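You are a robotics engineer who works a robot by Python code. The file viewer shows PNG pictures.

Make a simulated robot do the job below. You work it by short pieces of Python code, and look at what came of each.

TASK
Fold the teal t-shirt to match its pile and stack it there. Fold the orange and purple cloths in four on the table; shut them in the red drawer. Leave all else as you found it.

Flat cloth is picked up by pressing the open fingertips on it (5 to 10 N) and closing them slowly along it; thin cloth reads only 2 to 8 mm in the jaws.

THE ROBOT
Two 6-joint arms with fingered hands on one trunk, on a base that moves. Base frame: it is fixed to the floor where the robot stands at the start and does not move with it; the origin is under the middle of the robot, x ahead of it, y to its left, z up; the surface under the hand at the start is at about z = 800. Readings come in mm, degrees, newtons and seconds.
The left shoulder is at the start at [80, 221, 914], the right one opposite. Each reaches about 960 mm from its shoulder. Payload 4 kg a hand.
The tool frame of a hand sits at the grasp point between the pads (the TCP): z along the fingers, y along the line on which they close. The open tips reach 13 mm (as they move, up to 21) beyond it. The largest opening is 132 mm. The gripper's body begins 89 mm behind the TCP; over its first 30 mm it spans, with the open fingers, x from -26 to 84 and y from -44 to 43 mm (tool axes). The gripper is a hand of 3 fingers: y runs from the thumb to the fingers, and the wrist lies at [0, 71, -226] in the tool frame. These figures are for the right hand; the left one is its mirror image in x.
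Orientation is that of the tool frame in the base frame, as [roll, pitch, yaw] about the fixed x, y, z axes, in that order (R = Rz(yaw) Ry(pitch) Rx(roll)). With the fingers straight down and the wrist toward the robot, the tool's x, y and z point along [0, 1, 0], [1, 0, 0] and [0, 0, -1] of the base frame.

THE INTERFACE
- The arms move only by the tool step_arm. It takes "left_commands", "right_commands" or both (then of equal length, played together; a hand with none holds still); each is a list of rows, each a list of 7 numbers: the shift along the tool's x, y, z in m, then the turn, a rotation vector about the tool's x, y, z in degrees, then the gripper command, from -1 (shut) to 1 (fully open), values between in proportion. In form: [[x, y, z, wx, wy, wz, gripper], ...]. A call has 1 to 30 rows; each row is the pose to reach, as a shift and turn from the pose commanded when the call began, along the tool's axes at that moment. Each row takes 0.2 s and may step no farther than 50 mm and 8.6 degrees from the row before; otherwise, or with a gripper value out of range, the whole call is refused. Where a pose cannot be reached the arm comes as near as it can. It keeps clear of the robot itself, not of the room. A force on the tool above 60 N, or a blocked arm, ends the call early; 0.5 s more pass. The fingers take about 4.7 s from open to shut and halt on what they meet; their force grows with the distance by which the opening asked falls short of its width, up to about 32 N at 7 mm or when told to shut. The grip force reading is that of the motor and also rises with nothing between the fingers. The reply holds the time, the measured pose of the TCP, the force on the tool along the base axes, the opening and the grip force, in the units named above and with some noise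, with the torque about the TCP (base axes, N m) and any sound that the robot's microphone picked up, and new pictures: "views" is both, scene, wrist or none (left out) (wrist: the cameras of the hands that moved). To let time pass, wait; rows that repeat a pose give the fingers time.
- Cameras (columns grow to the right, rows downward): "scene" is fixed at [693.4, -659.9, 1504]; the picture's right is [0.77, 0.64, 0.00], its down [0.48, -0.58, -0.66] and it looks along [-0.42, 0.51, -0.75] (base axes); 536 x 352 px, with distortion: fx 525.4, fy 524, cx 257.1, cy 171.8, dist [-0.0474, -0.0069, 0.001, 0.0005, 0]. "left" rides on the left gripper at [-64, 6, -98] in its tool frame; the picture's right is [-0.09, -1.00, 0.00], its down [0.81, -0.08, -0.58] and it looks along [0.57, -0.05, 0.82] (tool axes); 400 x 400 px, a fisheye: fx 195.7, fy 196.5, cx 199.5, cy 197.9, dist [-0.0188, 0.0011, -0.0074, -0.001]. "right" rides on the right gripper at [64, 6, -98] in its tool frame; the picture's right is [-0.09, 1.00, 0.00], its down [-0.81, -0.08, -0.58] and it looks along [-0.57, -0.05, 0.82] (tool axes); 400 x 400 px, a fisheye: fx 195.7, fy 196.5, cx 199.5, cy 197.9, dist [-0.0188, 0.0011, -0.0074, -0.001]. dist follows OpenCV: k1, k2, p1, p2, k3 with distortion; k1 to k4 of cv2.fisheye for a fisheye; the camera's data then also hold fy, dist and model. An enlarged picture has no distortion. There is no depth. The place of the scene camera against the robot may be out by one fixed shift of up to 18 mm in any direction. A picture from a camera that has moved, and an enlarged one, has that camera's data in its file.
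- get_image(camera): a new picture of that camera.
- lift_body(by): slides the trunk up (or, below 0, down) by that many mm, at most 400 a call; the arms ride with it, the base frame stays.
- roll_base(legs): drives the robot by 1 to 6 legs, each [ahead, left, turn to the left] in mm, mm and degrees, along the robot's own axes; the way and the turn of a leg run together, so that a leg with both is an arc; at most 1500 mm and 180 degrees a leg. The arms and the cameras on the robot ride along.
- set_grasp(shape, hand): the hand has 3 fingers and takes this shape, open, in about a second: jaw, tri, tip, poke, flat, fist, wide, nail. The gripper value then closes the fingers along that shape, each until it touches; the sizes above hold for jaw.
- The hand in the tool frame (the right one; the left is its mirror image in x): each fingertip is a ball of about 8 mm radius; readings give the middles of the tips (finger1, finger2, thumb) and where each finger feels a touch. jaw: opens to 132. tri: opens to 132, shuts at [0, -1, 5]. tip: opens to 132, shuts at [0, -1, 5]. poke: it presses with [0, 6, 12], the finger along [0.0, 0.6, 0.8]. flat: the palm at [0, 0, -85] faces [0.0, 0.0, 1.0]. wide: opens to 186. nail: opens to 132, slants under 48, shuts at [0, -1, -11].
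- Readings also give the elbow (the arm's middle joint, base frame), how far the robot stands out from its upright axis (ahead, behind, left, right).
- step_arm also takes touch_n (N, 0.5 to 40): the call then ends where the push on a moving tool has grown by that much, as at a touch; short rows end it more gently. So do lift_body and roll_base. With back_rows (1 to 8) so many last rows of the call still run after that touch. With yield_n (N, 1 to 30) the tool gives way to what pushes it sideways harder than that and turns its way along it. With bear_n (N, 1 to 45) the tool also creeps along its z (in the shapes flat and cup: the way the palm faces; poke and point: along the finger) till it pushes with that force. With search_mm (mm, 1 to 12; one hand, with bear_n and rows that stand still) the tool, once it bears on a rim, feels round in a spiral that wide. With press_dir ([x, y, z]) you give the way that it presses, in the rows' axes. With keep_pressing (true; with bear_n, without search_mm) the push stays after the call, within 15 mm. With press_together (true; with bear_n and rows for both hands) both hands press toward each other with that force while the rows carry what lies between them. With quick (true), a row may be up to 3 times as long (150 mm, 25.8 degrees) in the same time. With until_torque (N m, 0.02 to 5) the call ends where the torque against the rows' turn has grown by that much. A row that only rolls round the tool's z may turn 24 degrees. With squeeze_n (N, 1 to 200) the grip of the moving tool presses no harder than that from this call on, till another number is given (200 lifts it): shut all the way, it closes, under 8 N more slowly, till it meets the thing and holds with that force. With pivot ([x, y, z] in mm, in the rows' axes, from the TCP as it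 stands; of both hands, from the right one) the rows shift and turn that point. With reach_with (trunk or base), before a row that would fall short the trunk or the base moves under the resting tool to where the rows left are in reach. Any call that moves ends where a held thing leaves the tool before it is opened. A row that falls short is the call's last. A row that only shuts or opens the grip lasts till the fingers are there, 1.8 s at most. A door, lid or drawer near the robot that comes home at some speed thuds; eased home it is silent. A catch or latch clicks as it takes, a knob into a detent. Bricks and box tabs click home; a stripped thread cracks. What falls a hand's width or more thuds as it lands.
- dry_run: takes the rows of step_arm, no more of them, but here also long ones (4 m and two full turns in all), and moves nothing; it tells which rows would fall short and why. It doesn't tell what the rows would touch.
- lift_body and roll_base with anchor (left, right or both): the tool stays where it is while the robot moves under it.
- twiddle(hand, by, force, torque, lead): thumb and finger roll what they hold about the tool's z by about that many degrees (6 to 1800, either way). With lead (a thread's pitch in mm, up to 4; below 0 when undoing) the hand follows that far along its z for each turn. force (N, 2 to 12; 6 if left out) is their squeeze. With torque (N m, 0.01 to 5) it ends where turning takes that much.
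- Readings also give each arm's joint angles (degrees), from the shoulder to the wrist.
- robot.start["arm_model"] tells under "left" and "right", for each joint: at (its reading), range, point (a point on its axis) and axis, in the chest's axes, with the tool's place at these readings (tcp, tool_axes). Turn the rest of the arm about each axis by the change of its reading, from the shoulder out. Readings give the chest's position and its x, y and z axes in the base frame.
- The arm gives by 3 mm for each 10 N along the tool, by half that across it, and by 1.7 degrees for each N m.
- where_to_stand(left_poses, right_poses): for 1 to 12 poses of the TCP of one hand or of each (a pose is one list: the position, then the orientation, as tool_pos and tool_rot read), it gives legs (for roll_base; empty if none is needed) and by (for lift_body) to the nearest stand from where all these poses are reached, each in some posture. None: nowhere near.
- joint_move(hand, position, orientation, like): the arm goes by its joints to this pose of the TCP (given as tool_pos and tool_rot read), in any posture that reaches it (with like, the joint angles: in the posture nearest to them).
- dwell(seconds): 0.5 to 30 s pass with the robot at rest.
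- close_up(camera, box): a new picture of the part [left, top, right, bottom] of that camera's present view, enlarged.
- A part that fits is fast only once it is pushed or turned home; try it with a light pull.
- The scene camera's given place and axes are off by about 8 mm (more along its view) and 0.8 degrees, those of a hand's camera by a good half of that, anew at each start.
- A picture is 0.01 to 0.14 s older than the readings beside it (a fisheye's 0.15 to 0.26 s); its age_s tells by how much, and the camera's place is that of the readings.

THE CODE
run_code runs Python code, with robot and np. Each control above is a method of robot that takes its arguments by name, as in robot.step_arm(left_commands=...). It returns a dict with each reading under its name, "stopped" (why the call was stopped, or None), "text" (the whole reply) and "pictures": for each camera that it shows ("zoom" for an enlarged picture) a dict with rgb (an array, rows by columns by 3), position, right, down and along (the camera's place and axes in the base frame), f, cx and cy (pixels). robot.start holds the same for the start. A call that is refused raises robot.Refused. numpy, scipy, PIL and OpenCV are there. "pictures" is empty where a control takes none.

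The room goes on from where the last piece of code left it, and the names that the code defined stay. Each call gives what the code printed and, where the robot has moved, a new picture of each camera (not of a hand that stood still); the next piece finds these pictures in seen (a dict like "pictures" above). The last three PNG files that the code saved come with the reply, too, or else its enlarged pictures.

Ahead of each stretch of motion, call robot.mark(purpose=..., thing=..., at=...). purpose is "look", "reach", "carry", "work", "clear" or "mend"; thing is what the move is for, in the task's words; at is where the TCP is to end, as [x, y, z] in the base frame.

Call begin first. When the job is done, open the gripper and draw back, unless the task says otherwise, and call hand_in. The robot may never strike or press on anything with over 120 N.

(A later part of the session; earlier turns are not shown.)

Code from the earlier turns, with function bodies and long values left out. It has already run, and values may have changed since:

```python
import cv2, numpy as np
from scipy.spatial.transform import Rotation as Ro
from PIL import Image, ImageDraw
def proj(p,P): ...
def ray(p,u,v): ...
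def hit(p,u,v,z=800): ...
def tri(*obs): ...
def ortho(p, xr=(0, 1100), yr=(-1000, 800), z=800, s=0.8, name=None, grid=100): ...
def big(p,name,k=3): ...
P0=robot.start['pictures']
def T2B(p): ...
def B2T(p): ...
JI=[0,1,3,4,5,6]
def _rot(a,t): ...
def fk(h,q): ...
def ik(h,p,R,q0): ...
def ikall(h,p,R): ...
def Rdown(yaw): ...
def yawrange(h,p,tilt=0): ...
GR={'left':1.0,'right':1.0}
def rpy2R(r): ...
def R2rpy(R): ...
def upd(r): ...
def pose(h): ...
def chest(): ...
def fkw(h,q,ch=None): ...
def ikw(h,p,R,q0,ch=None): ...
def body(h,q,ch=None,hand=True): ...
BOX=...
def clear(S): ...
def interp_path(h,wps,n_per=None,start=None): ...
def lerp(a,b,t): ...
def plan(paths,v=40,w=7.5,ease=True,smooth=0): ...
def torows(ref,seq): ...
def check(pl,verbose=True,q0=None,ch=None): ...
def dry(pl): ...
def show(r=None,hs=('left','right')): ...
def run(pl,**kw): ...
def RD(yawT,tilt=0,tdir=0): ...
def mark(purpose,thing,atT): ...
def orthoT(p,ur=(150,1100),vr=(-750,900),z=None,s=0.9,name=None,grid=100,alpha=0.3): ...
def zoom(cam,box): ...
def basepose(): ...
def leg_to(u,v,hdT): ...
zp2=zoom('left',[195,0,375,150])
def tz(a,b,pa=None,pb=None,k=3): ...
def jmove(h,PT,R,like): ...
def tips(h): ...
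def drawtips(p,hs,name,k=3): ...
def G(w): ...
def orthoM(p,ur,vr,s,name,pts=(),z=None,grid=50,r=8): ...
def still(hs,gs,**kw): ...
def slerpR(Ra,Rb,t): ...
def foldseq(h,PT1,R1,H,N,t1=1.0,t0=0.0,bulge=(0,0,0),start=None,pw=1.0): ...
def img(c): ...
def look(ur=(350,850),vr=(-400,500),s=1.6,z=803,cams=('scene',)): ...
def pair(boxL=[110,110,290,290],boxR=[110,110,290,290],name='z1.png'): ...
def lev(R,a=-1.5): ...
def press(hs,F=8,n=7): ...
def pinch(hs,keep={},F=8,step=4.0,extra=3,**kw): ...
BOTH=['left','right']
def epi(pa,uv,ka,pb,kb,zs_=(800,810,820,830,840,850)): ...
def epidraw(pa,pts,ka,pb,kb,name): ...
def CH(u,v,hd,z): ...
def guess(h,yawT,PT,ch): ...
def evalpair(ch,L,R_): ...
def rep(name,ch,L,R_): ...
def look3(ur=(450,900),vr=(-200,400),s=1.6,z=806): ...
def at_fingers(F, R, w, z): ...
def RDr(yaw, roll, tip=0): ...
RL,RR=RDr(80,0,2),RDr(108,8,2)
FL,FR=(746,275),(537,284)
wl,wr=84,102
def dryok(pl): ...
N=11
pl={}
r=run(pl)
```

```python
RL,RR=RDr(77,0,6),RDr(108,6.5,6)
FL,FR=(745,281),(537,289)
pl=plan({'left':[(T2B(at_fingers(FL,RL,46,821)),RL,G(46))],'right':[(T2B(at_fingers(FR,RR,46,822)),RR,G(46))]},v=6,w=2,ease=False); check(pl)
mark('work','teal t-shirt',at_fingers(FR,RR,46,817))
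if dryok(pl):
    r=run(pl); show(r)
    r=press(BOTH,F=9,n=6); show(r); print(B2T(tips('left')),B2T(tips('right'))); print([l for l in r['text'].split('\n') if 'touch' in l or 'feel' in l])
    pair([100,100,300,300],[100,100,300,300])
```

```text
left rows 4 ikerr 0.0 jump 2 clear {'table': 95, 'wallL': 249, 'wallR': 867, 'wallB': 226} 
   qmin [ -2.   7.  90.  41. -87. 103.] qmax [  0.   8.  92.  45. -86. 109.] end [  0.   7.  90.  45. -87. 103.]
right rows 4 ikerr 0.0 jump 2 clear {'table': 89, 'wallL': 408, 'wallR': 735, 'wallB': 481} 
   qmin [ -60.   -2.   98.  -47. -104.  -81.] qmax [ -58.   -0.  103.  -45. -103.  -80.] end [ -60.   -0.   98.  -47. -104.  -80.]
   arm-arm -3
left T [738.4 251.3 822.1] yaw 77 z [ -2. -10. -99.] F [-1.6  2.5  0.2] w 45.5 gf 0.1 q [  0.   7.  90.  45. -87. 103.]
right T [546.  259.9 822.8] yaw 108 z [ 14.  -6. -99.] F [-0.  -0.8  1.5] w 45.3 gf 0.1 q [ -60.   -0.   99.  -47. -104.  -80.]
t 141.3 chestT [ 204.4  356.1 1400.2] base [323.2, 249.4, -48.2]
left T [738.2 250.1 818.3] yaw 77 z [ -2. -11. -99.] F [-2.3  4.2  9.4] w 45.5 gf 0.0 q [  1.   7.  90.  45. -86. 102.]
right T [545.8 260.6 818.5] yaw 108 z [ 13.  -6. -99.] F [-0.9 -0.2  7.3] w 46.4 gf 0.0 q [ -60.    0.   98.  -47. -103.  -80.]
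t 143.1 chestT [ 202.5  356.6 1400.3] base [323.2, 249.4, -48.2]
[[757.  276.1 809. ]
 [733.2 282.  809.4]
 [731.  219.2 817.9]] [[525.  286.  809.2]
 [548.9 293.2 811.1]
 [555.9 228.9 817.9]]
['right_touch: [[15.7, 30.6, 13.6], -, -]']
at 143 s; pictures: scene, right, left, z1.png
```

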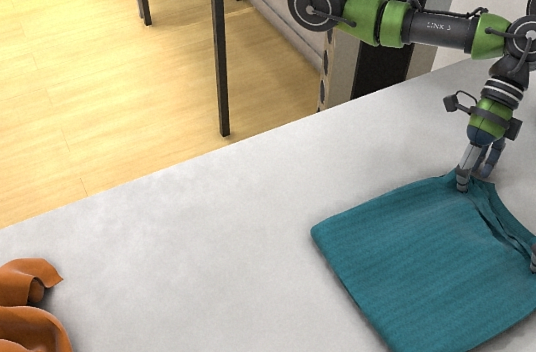

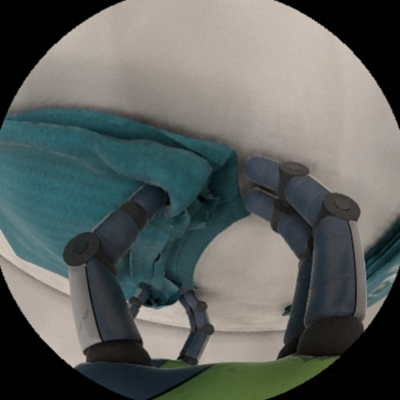

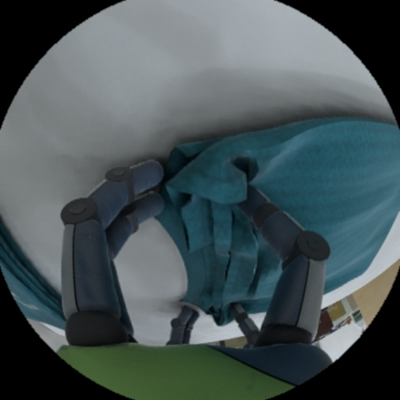

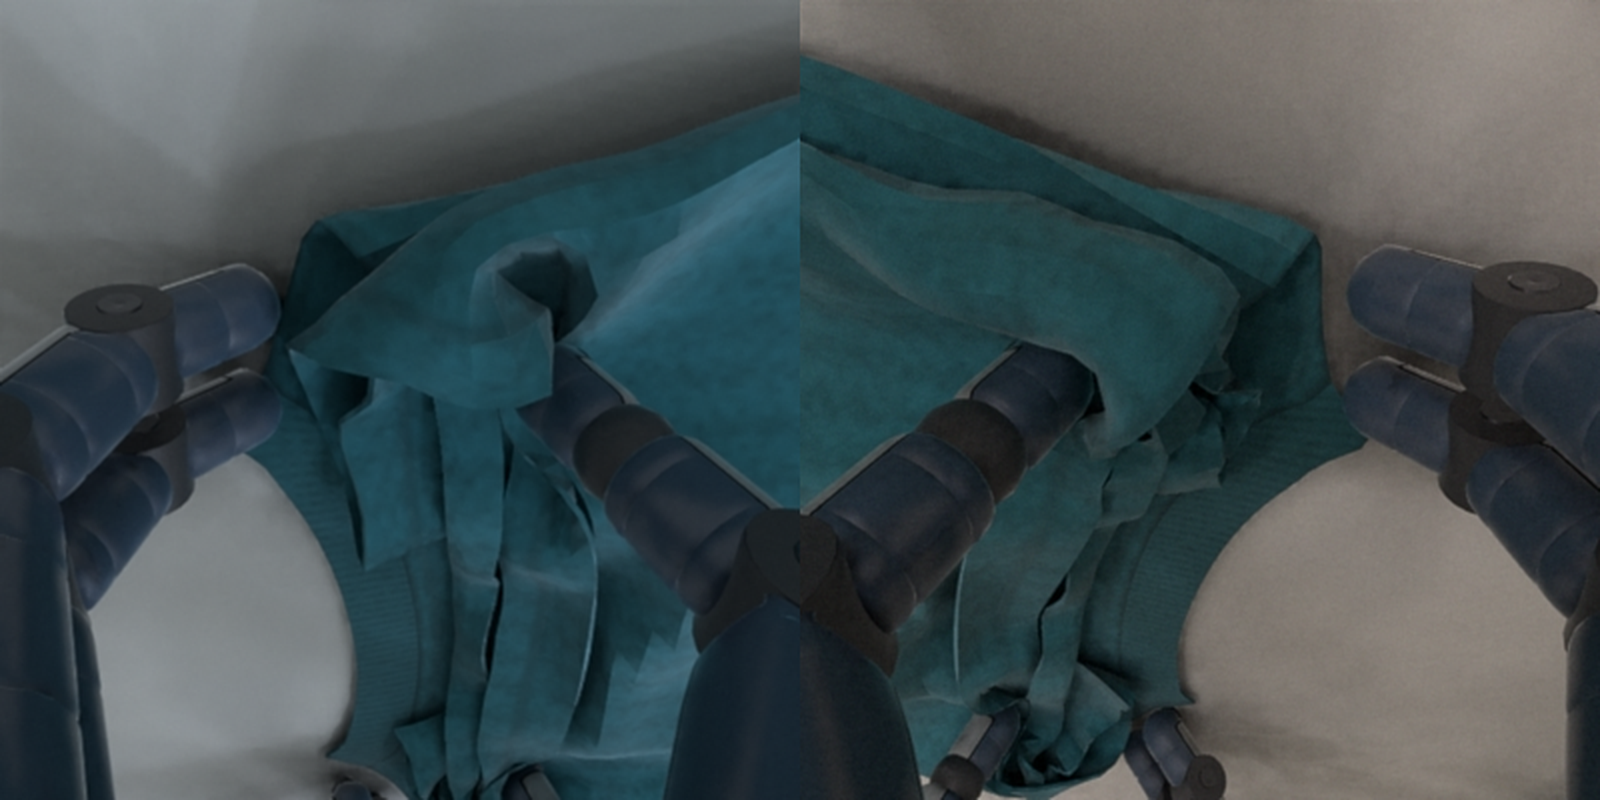

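```python
def closeto(hs,w1,keep,F=8,step=4.0,extra=1,rise=0):
    w={h:(GR[h]+1)*66 for h in hs}; n=int(np.ceil((max(w.values())-w1)/step)); a={}; pd=None
    for h in hs:
        R=pose(h)[1]; y=R[:,1].copy(); y[2]=0; y/=np.linalg.norm(y); rows=[]
        for k in range(1,n+extra+1):
            t=min(1,k/n); d=R.T@(y*keep.get(h,0)*(w[h]-w1)*t/2+np.array([0,0,rise*t]))/1000
            rows.append([*map(float,d),0,0,0,float(G(w[h]+(w1-w[h])*t))])
        a[h+'_commands']=rows
    r=upd(robot.step_arm(**a,**({'bear_n':F} if F else {})))
    for h in hs: GR[h]=G(w1)
    return r
r=closeto(BOTH,22,{'left':-1,'right':-1},F=8); show(r); print(B2T(tips('left')),B2T(tips('right')))
pair([100,100,300,300],[100,100,300,300])
a=zoom('left',[150,270,260,350]); b=zoom('right',[120,260,230,340]); Image.fromarray(np.hstack([a['rgb'],b['rgb']])).resize((1600,800),Image.LANCZOS).save('z2.png')
```

```text
left T [736.5 239.3 819.6] yaw 77 z [ -1. -11. -99.] F [-0.7  7.3 12.6] w 22.2 gf 0.1 q [ -1.   8.  89.  45. -85. 103.]
right T [550.3 250.2 817.7] yaw 108 z [ 14.  -6. -99.] F [-0.2  1.9 10.9] w 23.5 gf 0.1 q [ -59.   -0.   98.  -47. -102.  -80.]
t 145.4 chestT [ 202.2  357.5 1400.3] base [323.2, 249.4, -48.2]
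[[752.4 254.4 812.7]
 [729.3 259.3 812. ]
 [731.3 219.5 817.5]] [[533.8 264.1 809.5]
 [557.3 271.8 812.1]
 [557.3 229.2 816.3]]
at 146 s; pictures: scene, right, left, z1.png, z2.png
```

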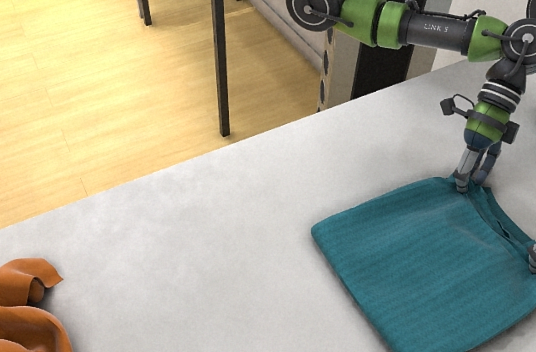

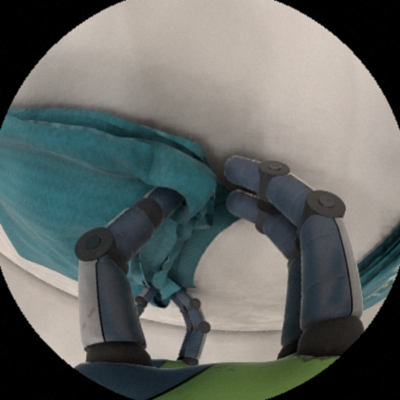

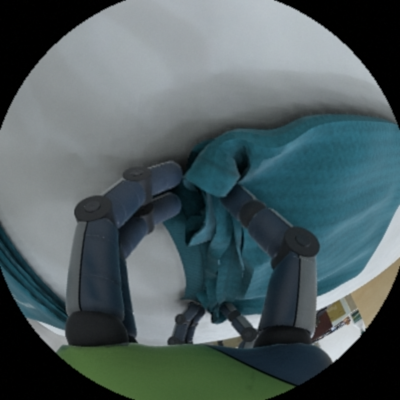

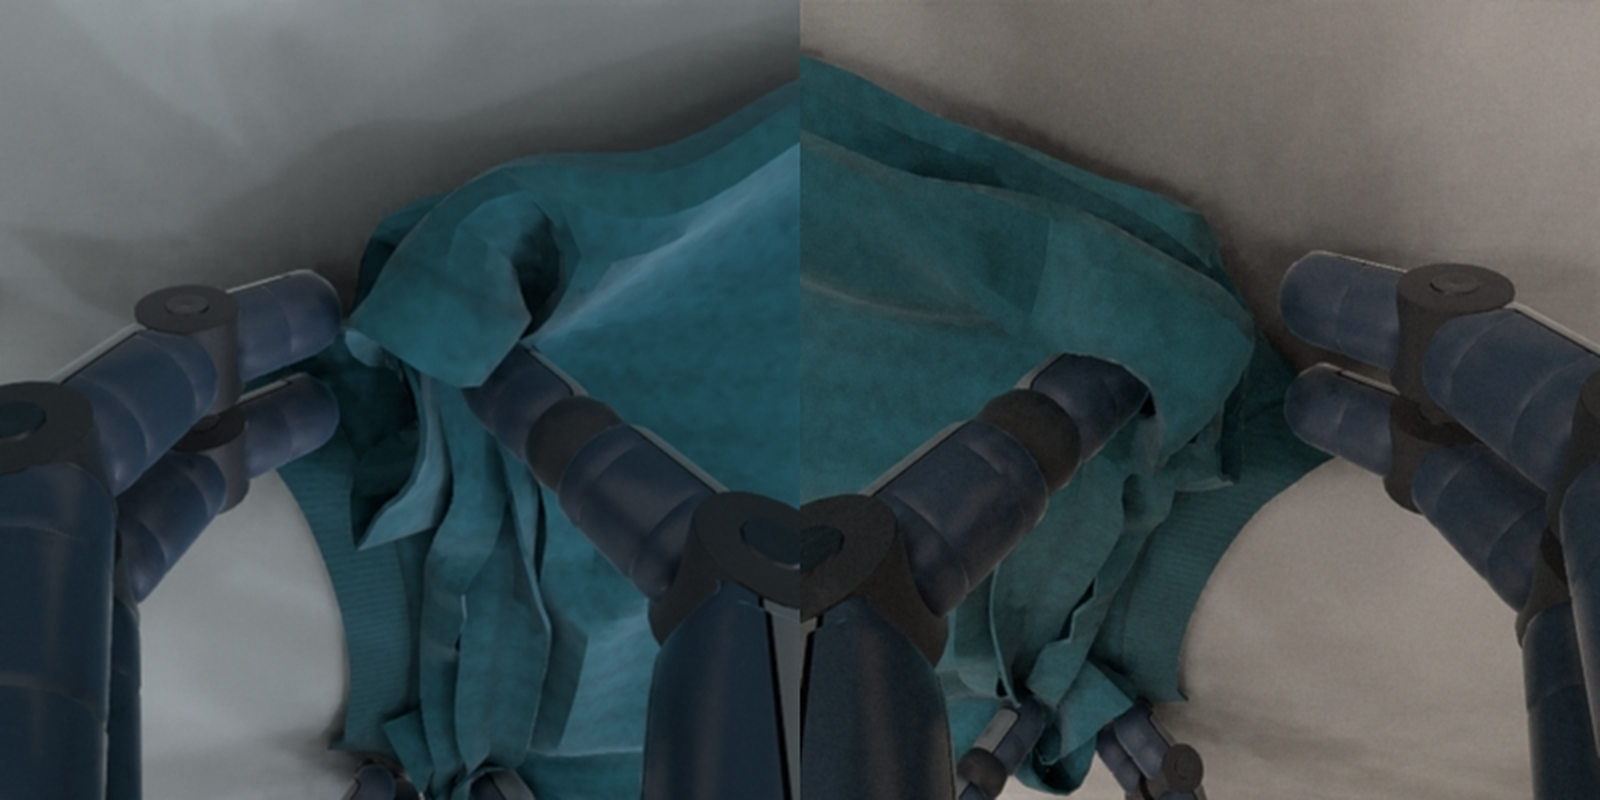

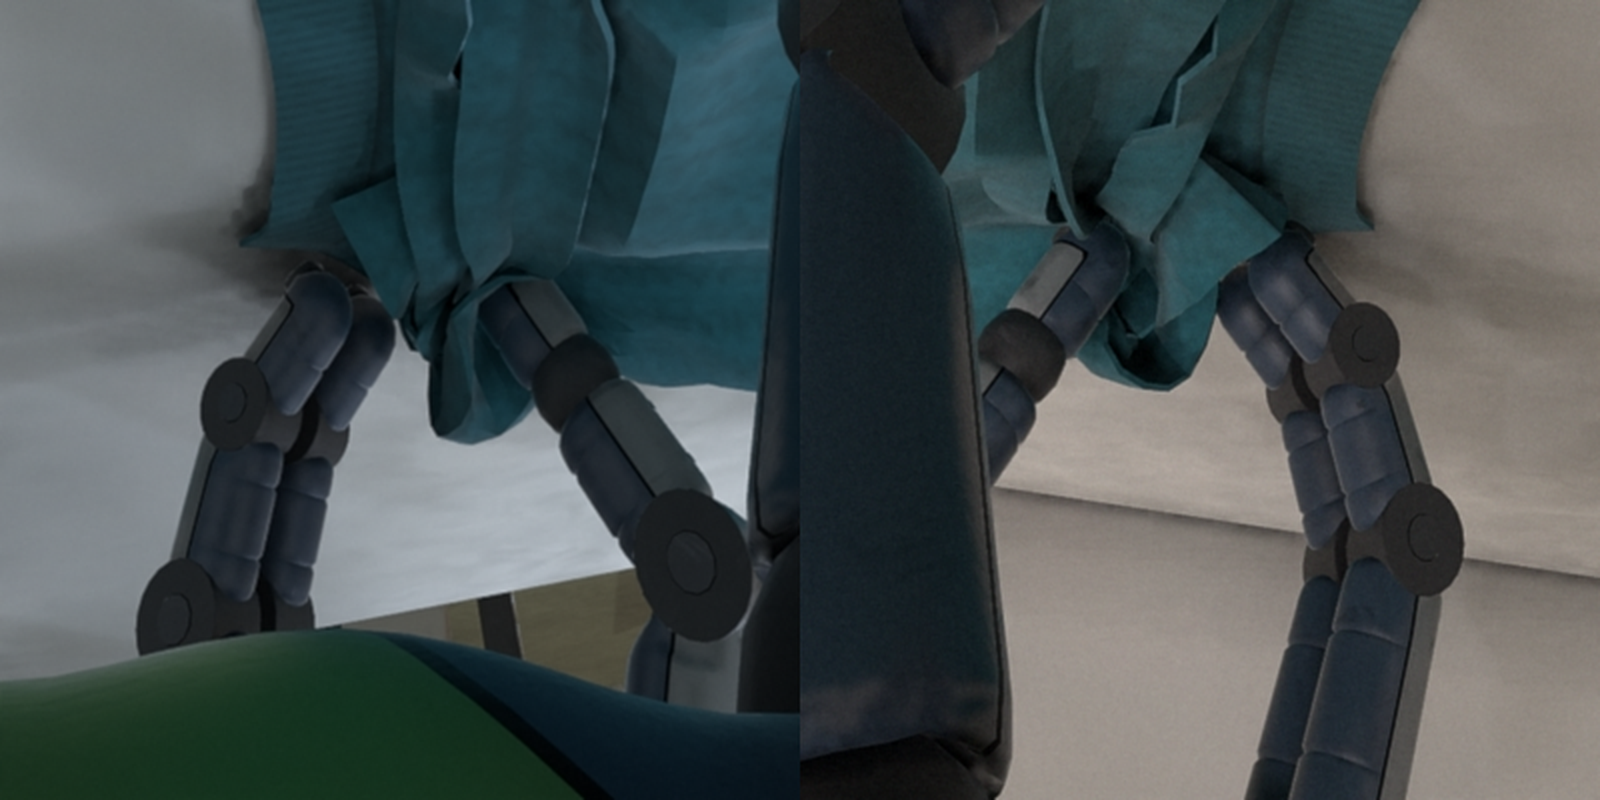

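```python
a={}
for h,dt in(('left',11),('right',8)):
    R=pose(h)[1]; y=R[:,1].copy(); y[2]=0; y/=np.linalg.norm(y); rows=[]
    ws=[22,22,18,14,10,6,2,0,0,0]; tl=np.array([.3,.35,.45,.6,.8,.95,1,1,1,1])*dt
    for w_,t_ in zip(ws,tl):
        d=R.T@(y*-0.5*(22-max(w_,6))/2)/1000
        rows.append([*map(float,d),float(t_),0,0,float(G(w_))])
    a[h+'_commands']=rows
t=robot.dry_run(**a)['text']; print(t[:300])
if 'every row is in reach' in t:
    r=upd(robot.step_arm(**a,bear_n=9)); GR['left']=GR['right']=-1; show(r); print(B2T(tips('left')),B2T(tips('right')))
    pair([100,100,300,300],[100,100,300,300])
    a=zoom('left',[150,270,260,350]); b=zoom('right',[120,260,230,340]); Image.fromarray(np.hstack([a['rgb'],b['rgb']])).resize((1600,800),Image.LANCZOS).save('z2.png')
```

```text
every row is in reach
left fingertips at the last pose, as now bent (base frame): [[787.0, -64.0, 803.0], [768.0, -50.0, 803.0], [754.0, -89.0, 815.0]]
right fingertips at the last pose, as now bent (base frame): [[594.0, 27.0, 803.0], [618.0, 25.0, 806.0], [601.0, -13.0, 815.0]]
left T [734.5 235.4 815.9] yaw 77 z [ -6. -29. -96.] F [-2.   5.3  6.6] w 14.5 gf 32.4 q [  4.   7.  86.  56. -84.  97.]
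right T [551.5 245.5 814.3] yaw 107 z [ 18. -19. -97.] F [-1.2  1.2  9.8] w 14.1 gf 32.3 q [ -62.    1.   94.  -54. -104.  -78.]
t 148.5 chestT [ 202.9  356.9 1400.2] base [323.2, 249.4, -48.2]
[[748.1 239.9 811.5]
 [724.4 245.2 811.2]
 [732.7 227.2 818.5]] [[538.1 248.6 809.3]
 [560.2 258.5 809.6]
 [553.1 240.3 816.8]]
at 149 s; pictures: scene, right, left, z1.png, z2.png
```

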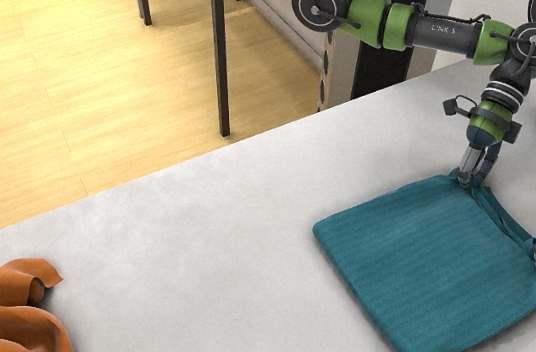

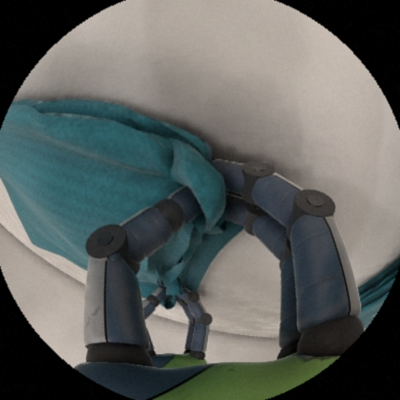

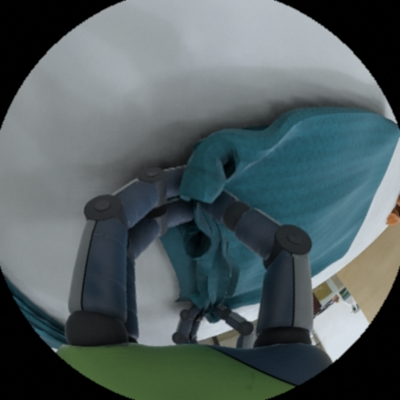

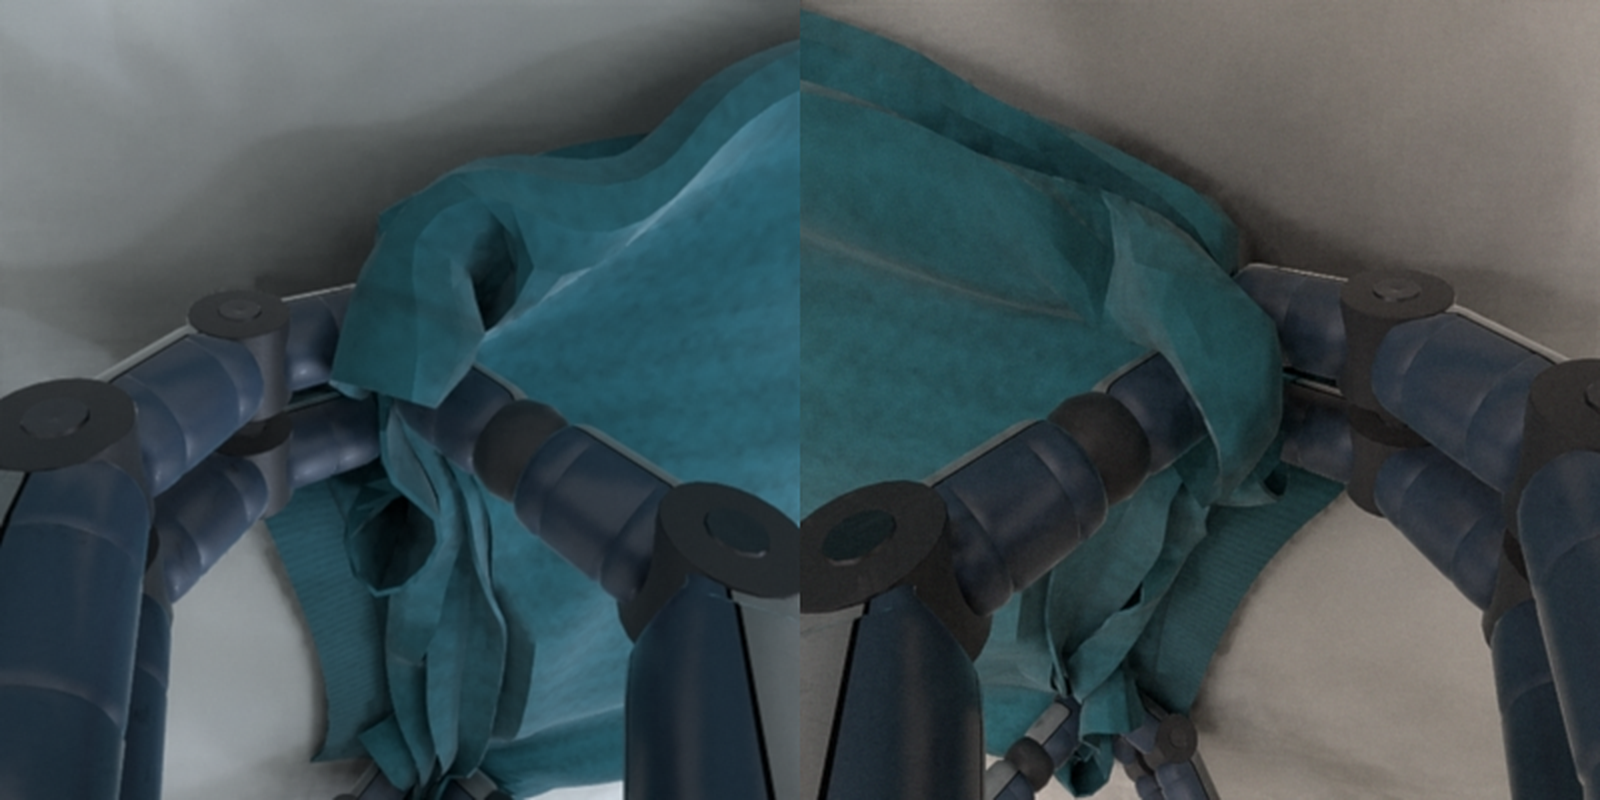

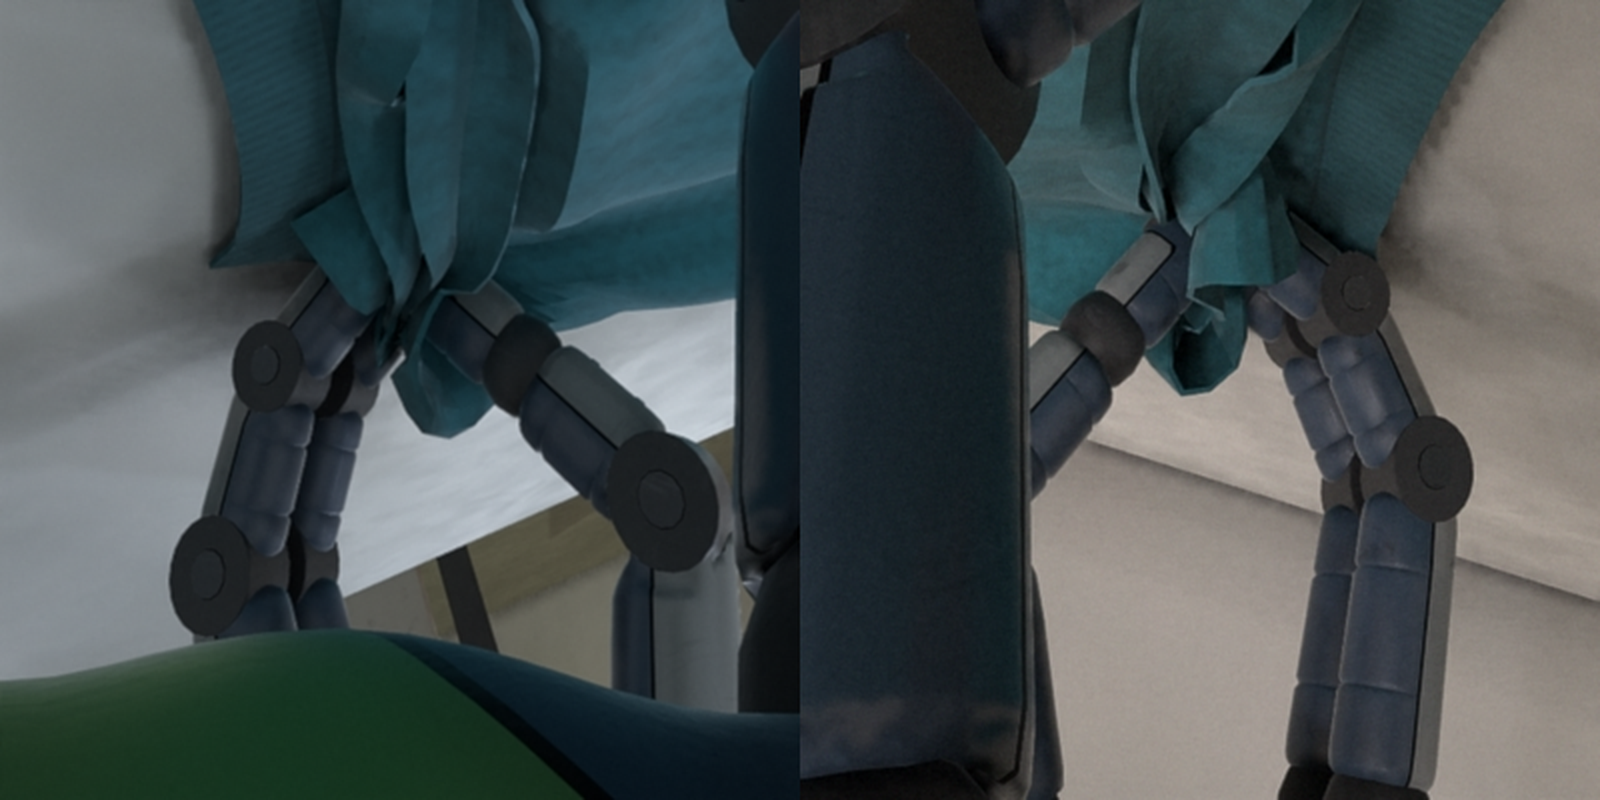

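```python
pL,pR=B2T(pose('left')[0]),B2T(pose('right')[0])
mark('carry','teal t-shirt',pR+[0,-20,60])
pl=plan({'left':[(T2B(pL+[0,-18,62]),RDr(80,0,10),None)],'right':[(T2B(pR+[0,-24,64]),RDr(108,10,8),None)]},v=12); check(pl)
if dryok(pl):
    r=run(pl); show(r)
    pair([80,80,320,320],[80,80,320,320])
    a=zoom('left',[130,230,270,350]); b=zoom('right',[110,220,250,340]); Image.fromarray(np.hstack([a['rgb'],b['rgb']])).resize((1600,800),Image.LANCZOS).save('z2.png')
    big(zoom('scene',[400,110,536,300]),'z3.png',2)
```

```text
left rows 7 ikerr 0.0 jump 3 clear {'table': 90, 'wallL': 247, 'wallR': 853, 'wallB': 227} 
   qmin [ -2.   7.  87.  47. -87.  98.] qmax [  3.   9.  96.  56. -84. 113.] end [ -2.   9.  96.  47. -87. 113.]
right rows 7 ikerr 0.0 jump 3 clear {'table': 84, 'wallL': 398, 'wallR': 729, 'wallB': 480} 
   qmin [ -61.   -3.   95.  -54. -104.  -87.] qmax [ -56.    1.  110.  -50. -104.  -79.] end [ -56.   -3.  110.  -50. -104.  -87.]
   arm-arm -4
left T [734.  216.5 873.4] yaw 80 z [ -4. -17. -98.] F [-1.6  3.8 -1.8] w 14.3 gf 31.9 q [ -2.   8.  96.  47. -87. 112.]
right T [551.6 220.  874.7] yaw 107 z [ 21.  -8. -98.] F [ 0.4 -0.   0.6] w 13.2 gf 32.0 q [ -56.   -3.  110.  -51. -104.  -87.]
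t 150.4 chestT [ 204.4  355.6 1400.1] base [323.2, 249.4, -48.2]
at 150 s; pictures: scene, right, left, z1.png, z2.png, z3.png
```

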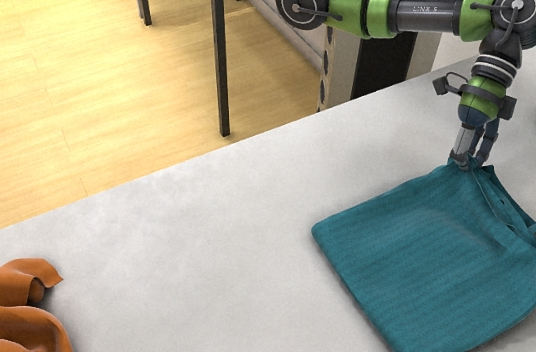

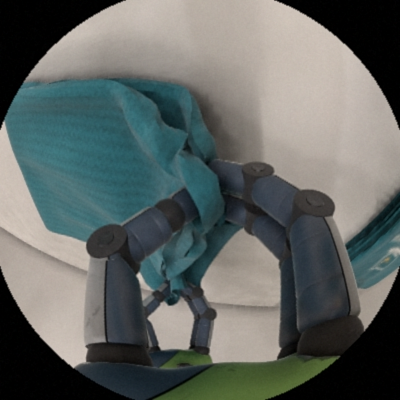

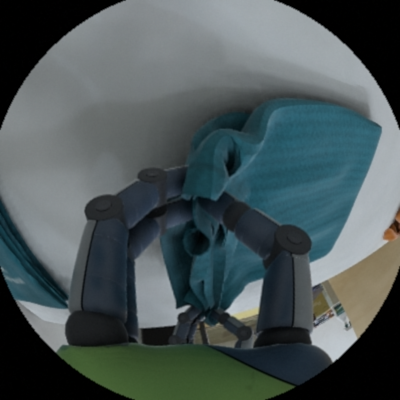

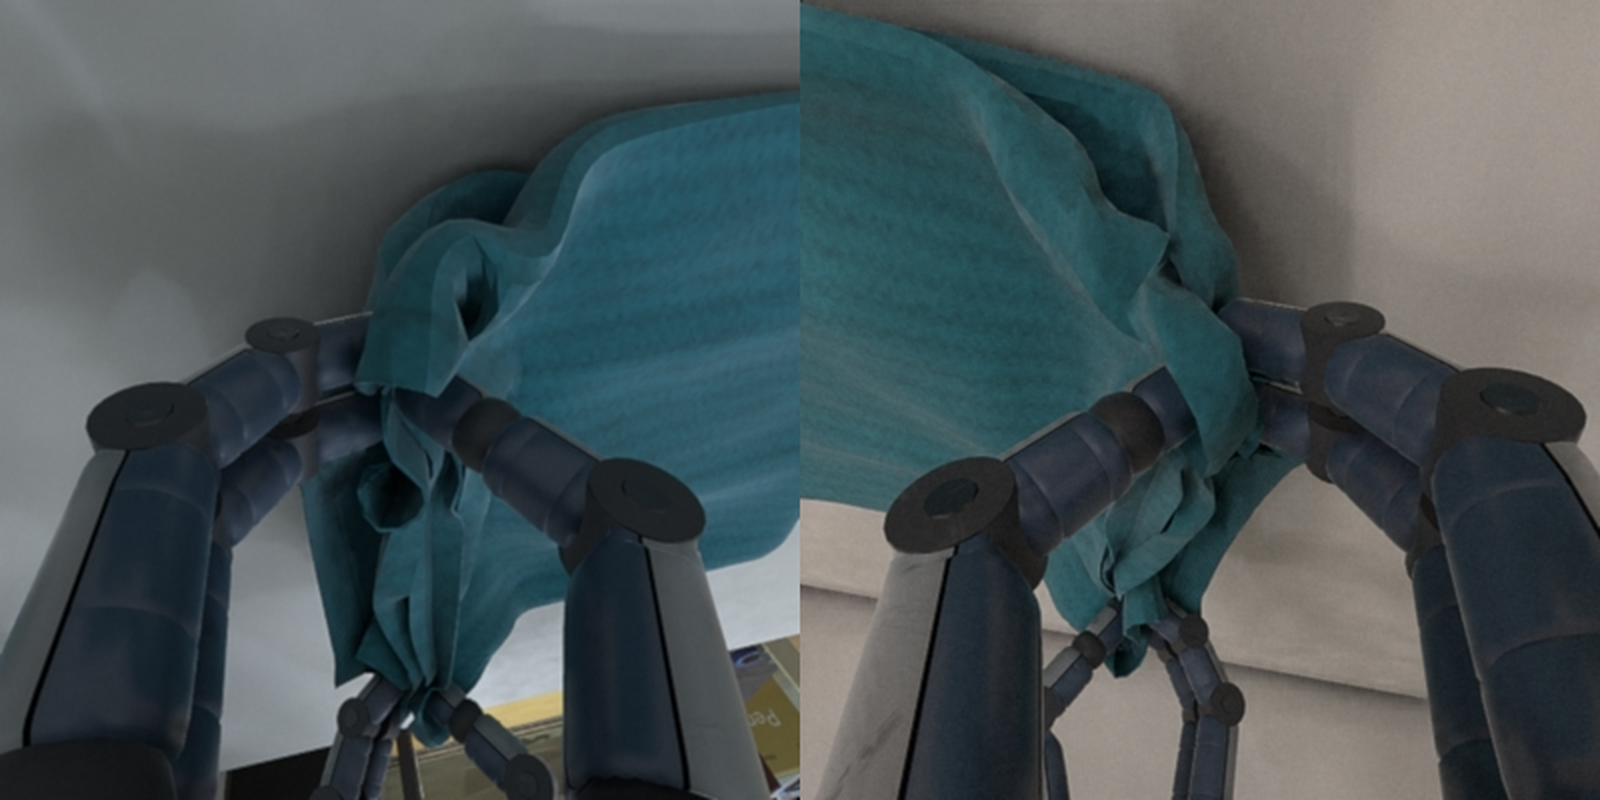

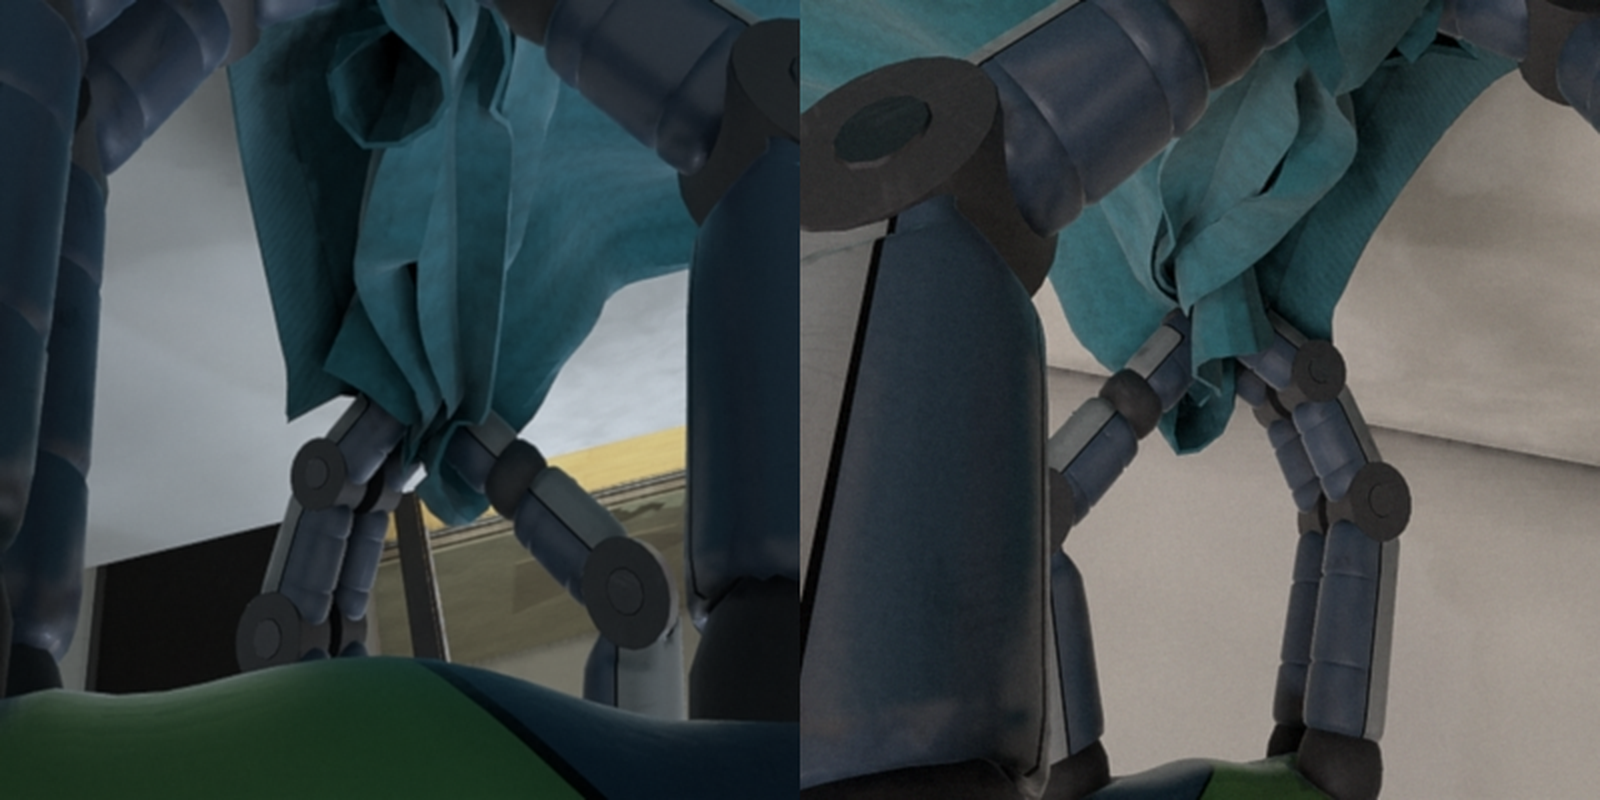

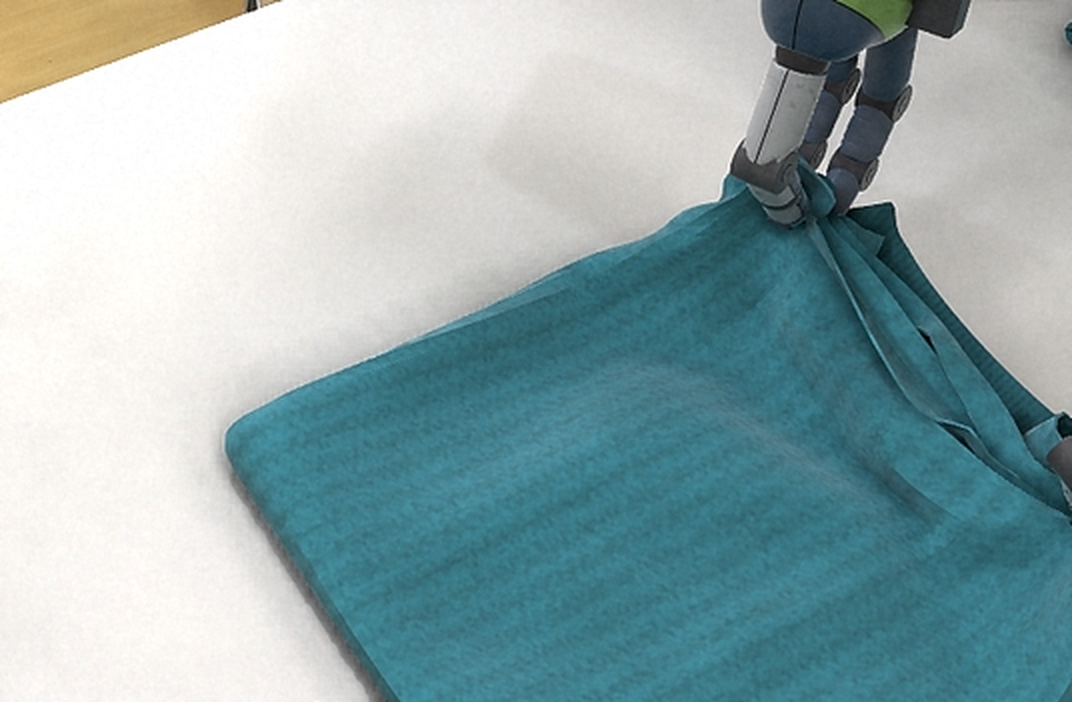

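```python
# wall corner from two earlier views of its vertical line
def bearing(p,uv,k=3):
    d=B2T(ray(p,uv[0]/k-.33,uv[1]/k-.33)); o=B2T(p['position']); return o[:2],d[:2]/np.linalg.norm(d[:2])
for a in[(730,905),(1190,1088)]:
    o,d=bearing(zp2,a); print('corner line view2',o,d*100,'v at u=1075..1090',o[1]+d[1]/d[0]*(1075-o[0]),o[1]+d[1]/d[0]*(1090-o[0]))
L0=P0['left']
print('floor/wall', [B2T(hit(L0,u/3,v/3,0)) for u,v in[(345,400),(600,597),(850,820),(400,130),(345,330)]])
print('baseboard top', [B2T(hit(L0,u/3,v/3,z)) for u,v in[(500,600),(800,855)] for z in(60,80)])
def RY(yaw,fwd=0,lean=0):
    """fingers down at table heading yaw; fwd: fingers lean to +u; lean: fingers lean to +v"""
    t=np.hypot(fwd,lean); return RD(yaw,t,np.degrees(np.arctan2(lean,fwd)))
for b in[(110,430,10),(90,440,5),(120,420,15)]:
    ch=CH(*b,1400); print(b)
    rep(' pre ',ch,([490,724,1160],160,28,12),([490,532,1170],180,28,25))
    rep(' mid ',ch,([630,724,1000],162,12,60),([635,532,1005],182,12,70))
    rep(' end ',ch,([778,724,850],163,17,135),([786,532,850],185,17,135))
    rep(' swp ',ch,([850,724,870],163,12,90),([858,532,870],185,12,90))
```

```text
corner line view2 [531.5 397.1] [77.9 62.7] v at u=1075..1090 834.7541449063277 846.8314404754927
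corner line view2 [531.5 397.1] [77.9 62.7] v at u=1075..1090 834.461286264806 846.5304996025434
floor/wall [array([1017.9,  824.6,   -0. ]), array([621.5, 808.2,   0. ]), array([248.8, 828.6,   0. ]), array([1058.1,  492.8,    0. ]), array([1046.2,  739.3,   -0. ])]
baseboard top [array([695.3, 842.7,  60. ]), array([688.7, 820.2,  80. ]), array([281.4, 857.5,  60. ]), array([296.5, 834.3,  80. ])]
(110, 430, 10)
 pre  err 59 0 aa 127 tab 172 wL -25 wR 862 qL [  15.   11.  147.   38. -106.  157.] qR [ -58.   12.  145.  -54. -101. -147.]
 mid  err 0 0 aa 89 tab 169 wL 20 wR 856 qL [ -4.  10. 118.   8. -85. 154.] qR [ -29.   13.  114.  -18.  -85. -144.]
 end  err 0 0 aa 88 tab 109 wL 22 wR 862 qL [ -7.  40.  46.   2. -61. 156.] qR [ -15.   36.   53.    1.  -58. -156.]
 swp  err 0 0 aa 88 tab 131 wL 23 wR 864 qL [ -7.  47.  36.   5. -45. 153.] qR [ -14.   42.   45.   -5.  -45. -154.]
(90, 440, 5)
 pre  err 60 0 aa 131 tab 172 wL -23 wR 863 qL [  18.   11.  147.   36. -106.  158.] qR [ -56.   13.  142.  -48.  -98. -148.]
 mid  err 0 0 aa 89 tab 169 wL 20 wR 859 qL [  1.  10. 118.   7. -85. 154.] qR [ -31.   17.  109.  -16.  -82. -146.]
 end  err 0 0 aa 88 tab 109 wL 22 wR 865 qL [ -2.  40.  46.   2. -61. 157.] qR [ -18.   46.   35.    2.  -50. -158.]
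 swp  err 0 1 aa 88 tab 131 wL 23 wR 868 qL [ -2.  47.  36.   4. -46. 154.] qR [ -18.   59.   12.   -6.  -28. -154.]
(120, 420, 15)
 pre  err 50 0 aa 129 tab 170 wL -18 wR 862 qL [  10.   11.  147.   37. -104.  156.] qR [ -58.   11.  146.  -59. -103. -146.]
 mid  err 0 0 aa 89 tab 169 wL 20 wR 855 qL [ -8.  11. 116.   9. -84. 153.] qR [ -26.   10.  118.  -19.  -86. -143.]
 end  err 0 0 aa 88 tab 109 wL 22 wR 862 qL [-11.  44.  41.   3. -58. 155.] qR [ -11.   31.   62.   -0.  -62. -154.]
 swp  err 0 0 aa 88 tab 131 wL 23 wR 863 qL [-11.  52.  27.   6. -41. 152.] qR [ -10.   35.   56.   -6.  -50. -153.]
at 150 s; pictures: none, as the robot has not moved
```

```python
BOX['wallL']=([-900,822,0],[1100,1000,2500])
for b,z in[((100,420,20),1400),((80,420,15),1400),((60,430,15),1400),((110,420,20),1450)]:
    ch=CH(*b,z); print(b,z)
    rep(' pre ',ch,([505,724,1150],162,28,22),([505,532,1160],185,28,25))
    rep(' mid ',ch,([630,724,1000],162,16,50),([635,532,1005],185,16,50))
    rep(' end ',ch,([778,724,850],165,14,95),([786,532,850],185,14,95))
    rep(' swp ',ch,([845,724,870],165,16,60),([853,532,870],185,16,60))
```

```text
(100, 420, 20) 1400
 pre  err 10 3 aa 93 tab 166 wL 24 wR 870 qL [ -8.   7. 147.  16. -94. 153.] qR [ -49.    8.  147.  -52.  -99. -149.]
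 mid  err 0 0 aa 89 tab 162 wL 31 wR 863 qL [-14.  14. 111.   7. -77. 152.] qR [ -21.    5.  122.  -21.  -79. -145.]
 end  err 0 0 aa 85 tab 108 wL 33 wR 870 qL [-17.  43.  40.   1. -46. 157.] qR [  -6.   23.   73.   -4.  -54. -153.]
 swp  err 2 0 aa 86 tab 127 wL 33 wR 872 qL [-17.  58.  12.   4. -23. 153.] qR [  -5.   28.   66.   -9.  -44. -152.]
(80, 420, 15) 1400
 pre  err 11 0 aa 97 tab 170 wL 24 wR 860 qL [ -2.   7. 147.  16. -94. 153.] qR [ -48.   10.  143.  -46.  -96. -150.]
 mid  err 0 0 aa 89 tab 170 wL 31 wR 855 qL [ -9.  14. 111.   7. -77. 152.] qR [ -24.   10.  116.  -19.  -77. -146.]
 end  err 0 0 aa 85 tab 108 wL 33 wR 861 qL [-12.  43.  41.   1. -46. 157.] qR [ -11.   30.   62.   -4.  -50. -153.]
 swp  err 2 0 aa 86 tab 127 wL 33 wR 863 qL [-12.  58.  12.   4. -24. 153.] qR [ -10.   36.   52.   -9.  -39. -151.]
(60, 430, 15) 1400
 pre  err 0 0 aa 94 tab 171 wL 27 wR 869 qL [ -6.   7. 146.  13. -91. 154.] qR [ -43.   10.  143.  -42.  -94. -151.]
 mid  err 0 0 aa 89 tab 172 wL 31 wR 865 qL [-10.  16. 107.   6. -76. 153.] qR [ -21.   11.  114.  -17.  -76. -148.]
 end  err 0 0 aa 85 tab 108 wL 33 wR 871 qL [-13.  51.  26.  -0. -39. 158.] qR [  -9.   33.   57.   -2.  -48. -155.]
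 swp  err 16 0 aa 88 tab 127 wL 33 wR 873 qL [-13.  58.  12.   4. -21. 153.] qR [  -8.   40.   46.   -8.  -36. -153.]
(110, 420, 20) 1450
 pre  err 2 0 aa 95 tab 206 wL 26 wR 859 qL [ -7.  -4. 147.  17. -81. 149.] qR [ -50.   -2.  145.  -52.  -92. -139.]
 mid  err 0 0 aa 89 tab 207 wL 31 wR 859 qL [-14.   9. 108.   7. -70. 151.] qR [ -22.    1.  118.  -22.  -71. -141.]
 end  err 0 0 aa 85 tab 108 wL 33 wR 870 qL [-17.  45.  27.   1. -35. 157.] qR [  -7.   22.   66.   -5.  -46. -151.]
 swp  err 15 0 aa 88 tab 127 wL 34 wR 872 qL [-17.  54.  12.   7. -17. 150.] qR [  -5.   28.   58.  -11.  -36. -149.]
at 150 s; pictures: none, as the robot has not moved
```

```python
B3=(70,425,15)
def xform(PT,R,bfrom,bto):
    """pose given for stand bfrom, carried along to stand bto"""
    a=np.radians(bto[2]-bfrom[2]); Z=Ro.from_rotvec([0,0,a]).as_matrix()
    P=Z@(np.array(PT,float)-[bfrom[0],bfrom[1],0])+[bto[0],bto[1],0]
    return T2B(P), Z@R
b0=(*basepose()[0],basepose()[1])
PRE={'left':xform([505,723,1150],RY(162,31,22),B3,b0),'right':xform([505,531,1157],RY(185,29,24),B3,b0)}
print({h:B2T(PRE[h][0]) for h in PRE})
cur={h:pose(h) for h in BOTH}; m0=(B2T(cur['left'][0])+B2T(cur['right'][0]))/2; m1=(B2T(PRE['left'][0])+B2T(PRE['right'][0]))/2
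d0=B2T(cur['left'][0]-cur['right'][0]); d1=B2T(PRE['left'][0]-PRE['right'][0]); a0=np.arctan2(d0[1],d0[0]); a1=np.arctan2(d1[1],d1[0])
N=26; pl={'left':[],'right':[]}
for k in range(1,N+1):
    x=k/N; s=0.5-0.5*np.cos(np.pi*x); sz=np.sin(np.pi/2*min(1,x*1.08))**1.2; sr=np.clip((x-0.3)/0.7,0,1); sr=0.5-0.5*np.cos(np.pi*sr)
    m=m0+(m1-m0)*[s,s,sz]+np.array([0,-45*np.sin(np.pi*x),0]); a=a0+(a1-a0)*sr; L=(183+9*min(1,3*x))/2
    dz=(d0[2]+(d1[2]-d0[2])*s)/2; e=np.array([np.cos(a)*L,np.sin(a)*L,dz])
    for h,sg in(('left',1),('right',-1)):
        Z=Ro.from_rotvec([0,0,a-a0]).as_matrix(); Z1=Ro.from_rotvec([0,0,a-a1]).as_matrix()
        pl[h].append((T2B(m+sg*e),slerpR(Z@cur[h][1],Z1@PRE[h][1],min(1,sz*1.0)),-1))
Q=check(pl); print(Q['right'][::3][:,JI].round()); print(dryok(pl))
```

```text
{'left': array([ 724.7,  302.7, 1150. ]), 'right': array([ 600.7,  156. , 1157. ])}
left rows 26 ikerr 15.9 jump 5 clear {'table': 156, 'wallL': 255, 'wallR': 836, 'wallB': 231} 
   qmin [-15.   2.  97.  -2. -89. 113.] qmax [ -3.  10. 147.  50. -80. 148.] end [-14.   2. 147.  -2. -83. 148.]
right rows 26 ikerr 10.6 jump 4 clear {'table': 146, 'wallL': 446, 'wallR': 727, 'wallB': 477} 
   qmin [ -58.   -3.  111.  -75. -114. -139.] qmax [-43.   2. 147. -41. -83. -88.] end [ -44.    2.  147.  -41.  -83. -139.]
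   arm-arm 34
[[ -56.   -3.  111.  -52. -105.  -88.]
 [ -56.   -3.  117.  -58. -109.  -92.]
 [ -57.   -1.  122.  -66. -113.  -98.]
 [ -58.    2.  126.  -73. -114. -105.]
 [ -58.    2.  132.  -75. -109. -113.]
 [ -55.    1.  140.  -70. -100. -121.]
 [ -49.   -0.  146.  -58.  -91. -129.]
 [ -45.    1.  147.  -47.  -85. -136.]
 [ -43.    2.  147.  -41.  -83. -139.]]
left hand would fall short: row 22, 23, 24, 25, 26 (row 22: joint 3 at its end (1 is at the shoulder); short by 3.0 mm and 1.0 degrees; the last pose is in reach with the trunk moved by 50.0 mm; with reach_with the robot looks for a place from which the rows are in reach)
right hand would fall short: row 20, 21, 22, 23, 24, 25, 26 (row 20: joint 3 at its end (1 is at the shoulder); short by 5.0 mm and 2.0 degrees; the last pose is in reach with the trunk moved by 50.0 mm; with reach_with the robot looks for a place from which the rows are in reach)
left fingertips at the last pose, as now bent (base frame): [[795.0, 5.0, 1152.0], [775.0, -1.0, 1140.0], [785.0, -12.0, 1153.0]]
right fingertips at the last pose, as now bent (base frame): [[602.0, -93.0, 1148.0], [620.0, -77.0, 1154.0], [615.0, -96.0, 1161.0]]
False
at 150 s; pictures: scene
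```

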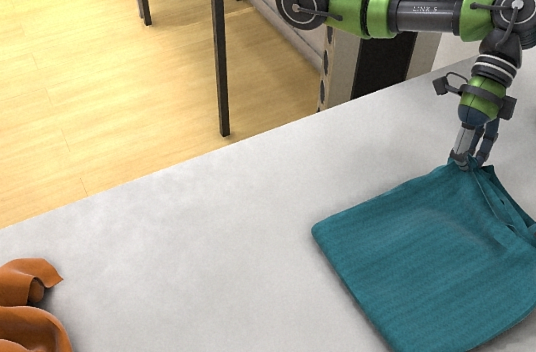

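```python
PRE={'left':xform([512,723,1152],RY(162,18,15),B3,b0),'right':xform([512,531,1158],RY(185,20,18),B3,b0)}
m1=(B2T(PRE['left'][0])+B2T(PRE['right'][0]))/2; d1=B2T(PRE['left'][0]-PRE['right'][0]); a1=np.arctan2(d1[1],d1[0])
N=26; pl={'left':[],'right':[]}
for k in range(1,N+1):
    x=k/N; s=0.5-0.5*np.cos(np.pi*x); sz=np.sin(np.pi/2*min(1,x*1.05))**1.2; sr=np.clip((x-0.3)/0.7,0,1); sr=0.5-0.5*np.cos(np.pi*sr)
    m=m0+(m1-m0)*[s,s,sz]+np.array([12*np.sin(np.pi*x),-55*np.sin(np.pi*x),0]); a=a0+(a1-a0)*sr; L=(183+9*min(1,3*x))/2
    dz=(d0[2]+(d1[2]-d0[2])*s)/2; e=np.array([np.cos(a)*L,np.sin(a)*L,dz])
    for h,sg in(('left',1),('right',-1)):
        Z=Ro.from_rotvec([0,0,a-a0]).as_matrix(); Z1=Ro.from_rotvec([0,0,a-a1]).as_matrix()
        pl[h].append((T2B(m+sg*e),slerpR(Z@cur[h][1],Z1@PRE[h][1],min(1,sz*1.15)),-1))
Q=check(pl)
if dryok(pl):
    mark('carry','teal t-shirt',B2T(PRE['right'][0]))
    r=run(pl); show(r)
    big(zoom('scene',[330,0,536,300]),'z3.png',2)
```

```text
left rows 26 ikerr 0.0 jump 4 clear {'table': 156, 'wallL': 258, 'wallR': 815, 'wallB': 226} 
   qmin [ -11.    9.   97.    6. -102.  113.] qmax [ -3.  17. 144.  47. -87. 153.] end [  -9.   13.  144.    6. -102.  153.]
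right rows 26 ikerr 0.0 jump 5 clear {'table': 147, 'wallL': 455, 'wallR': 727, 'wallB': 459} 
   qmin [ -56.   -3.  111.  -68. -114. -148.] qmax [-37.  10. 145. -33. -97. -88.] end [ -39.   10.  145.  -33.  -97. -147.]
   arm-arm 34
left T [ 729.7  297.  1152.4] yaw 120 z [ 40.  -0. -92.] F [-1.9  0.5  1.2] w 12.1 gf 31.8 q [ -10.   13.  145.    6. -102.  153.]
right T [ 605.5  150.7 1158.1] yaw 142 z [ 45.   2. -89.] F [1.8 0.1 0.7] w 12.1 gf 32.0 q [ -39.   10.  146.  -33.  -97. -147.]
t 156.1 chestT [ 204.5  355.4 1400.1] base [323.2, 249.4, -48.2]
at 157 s; pictures: scene, right, left, z3.png
```

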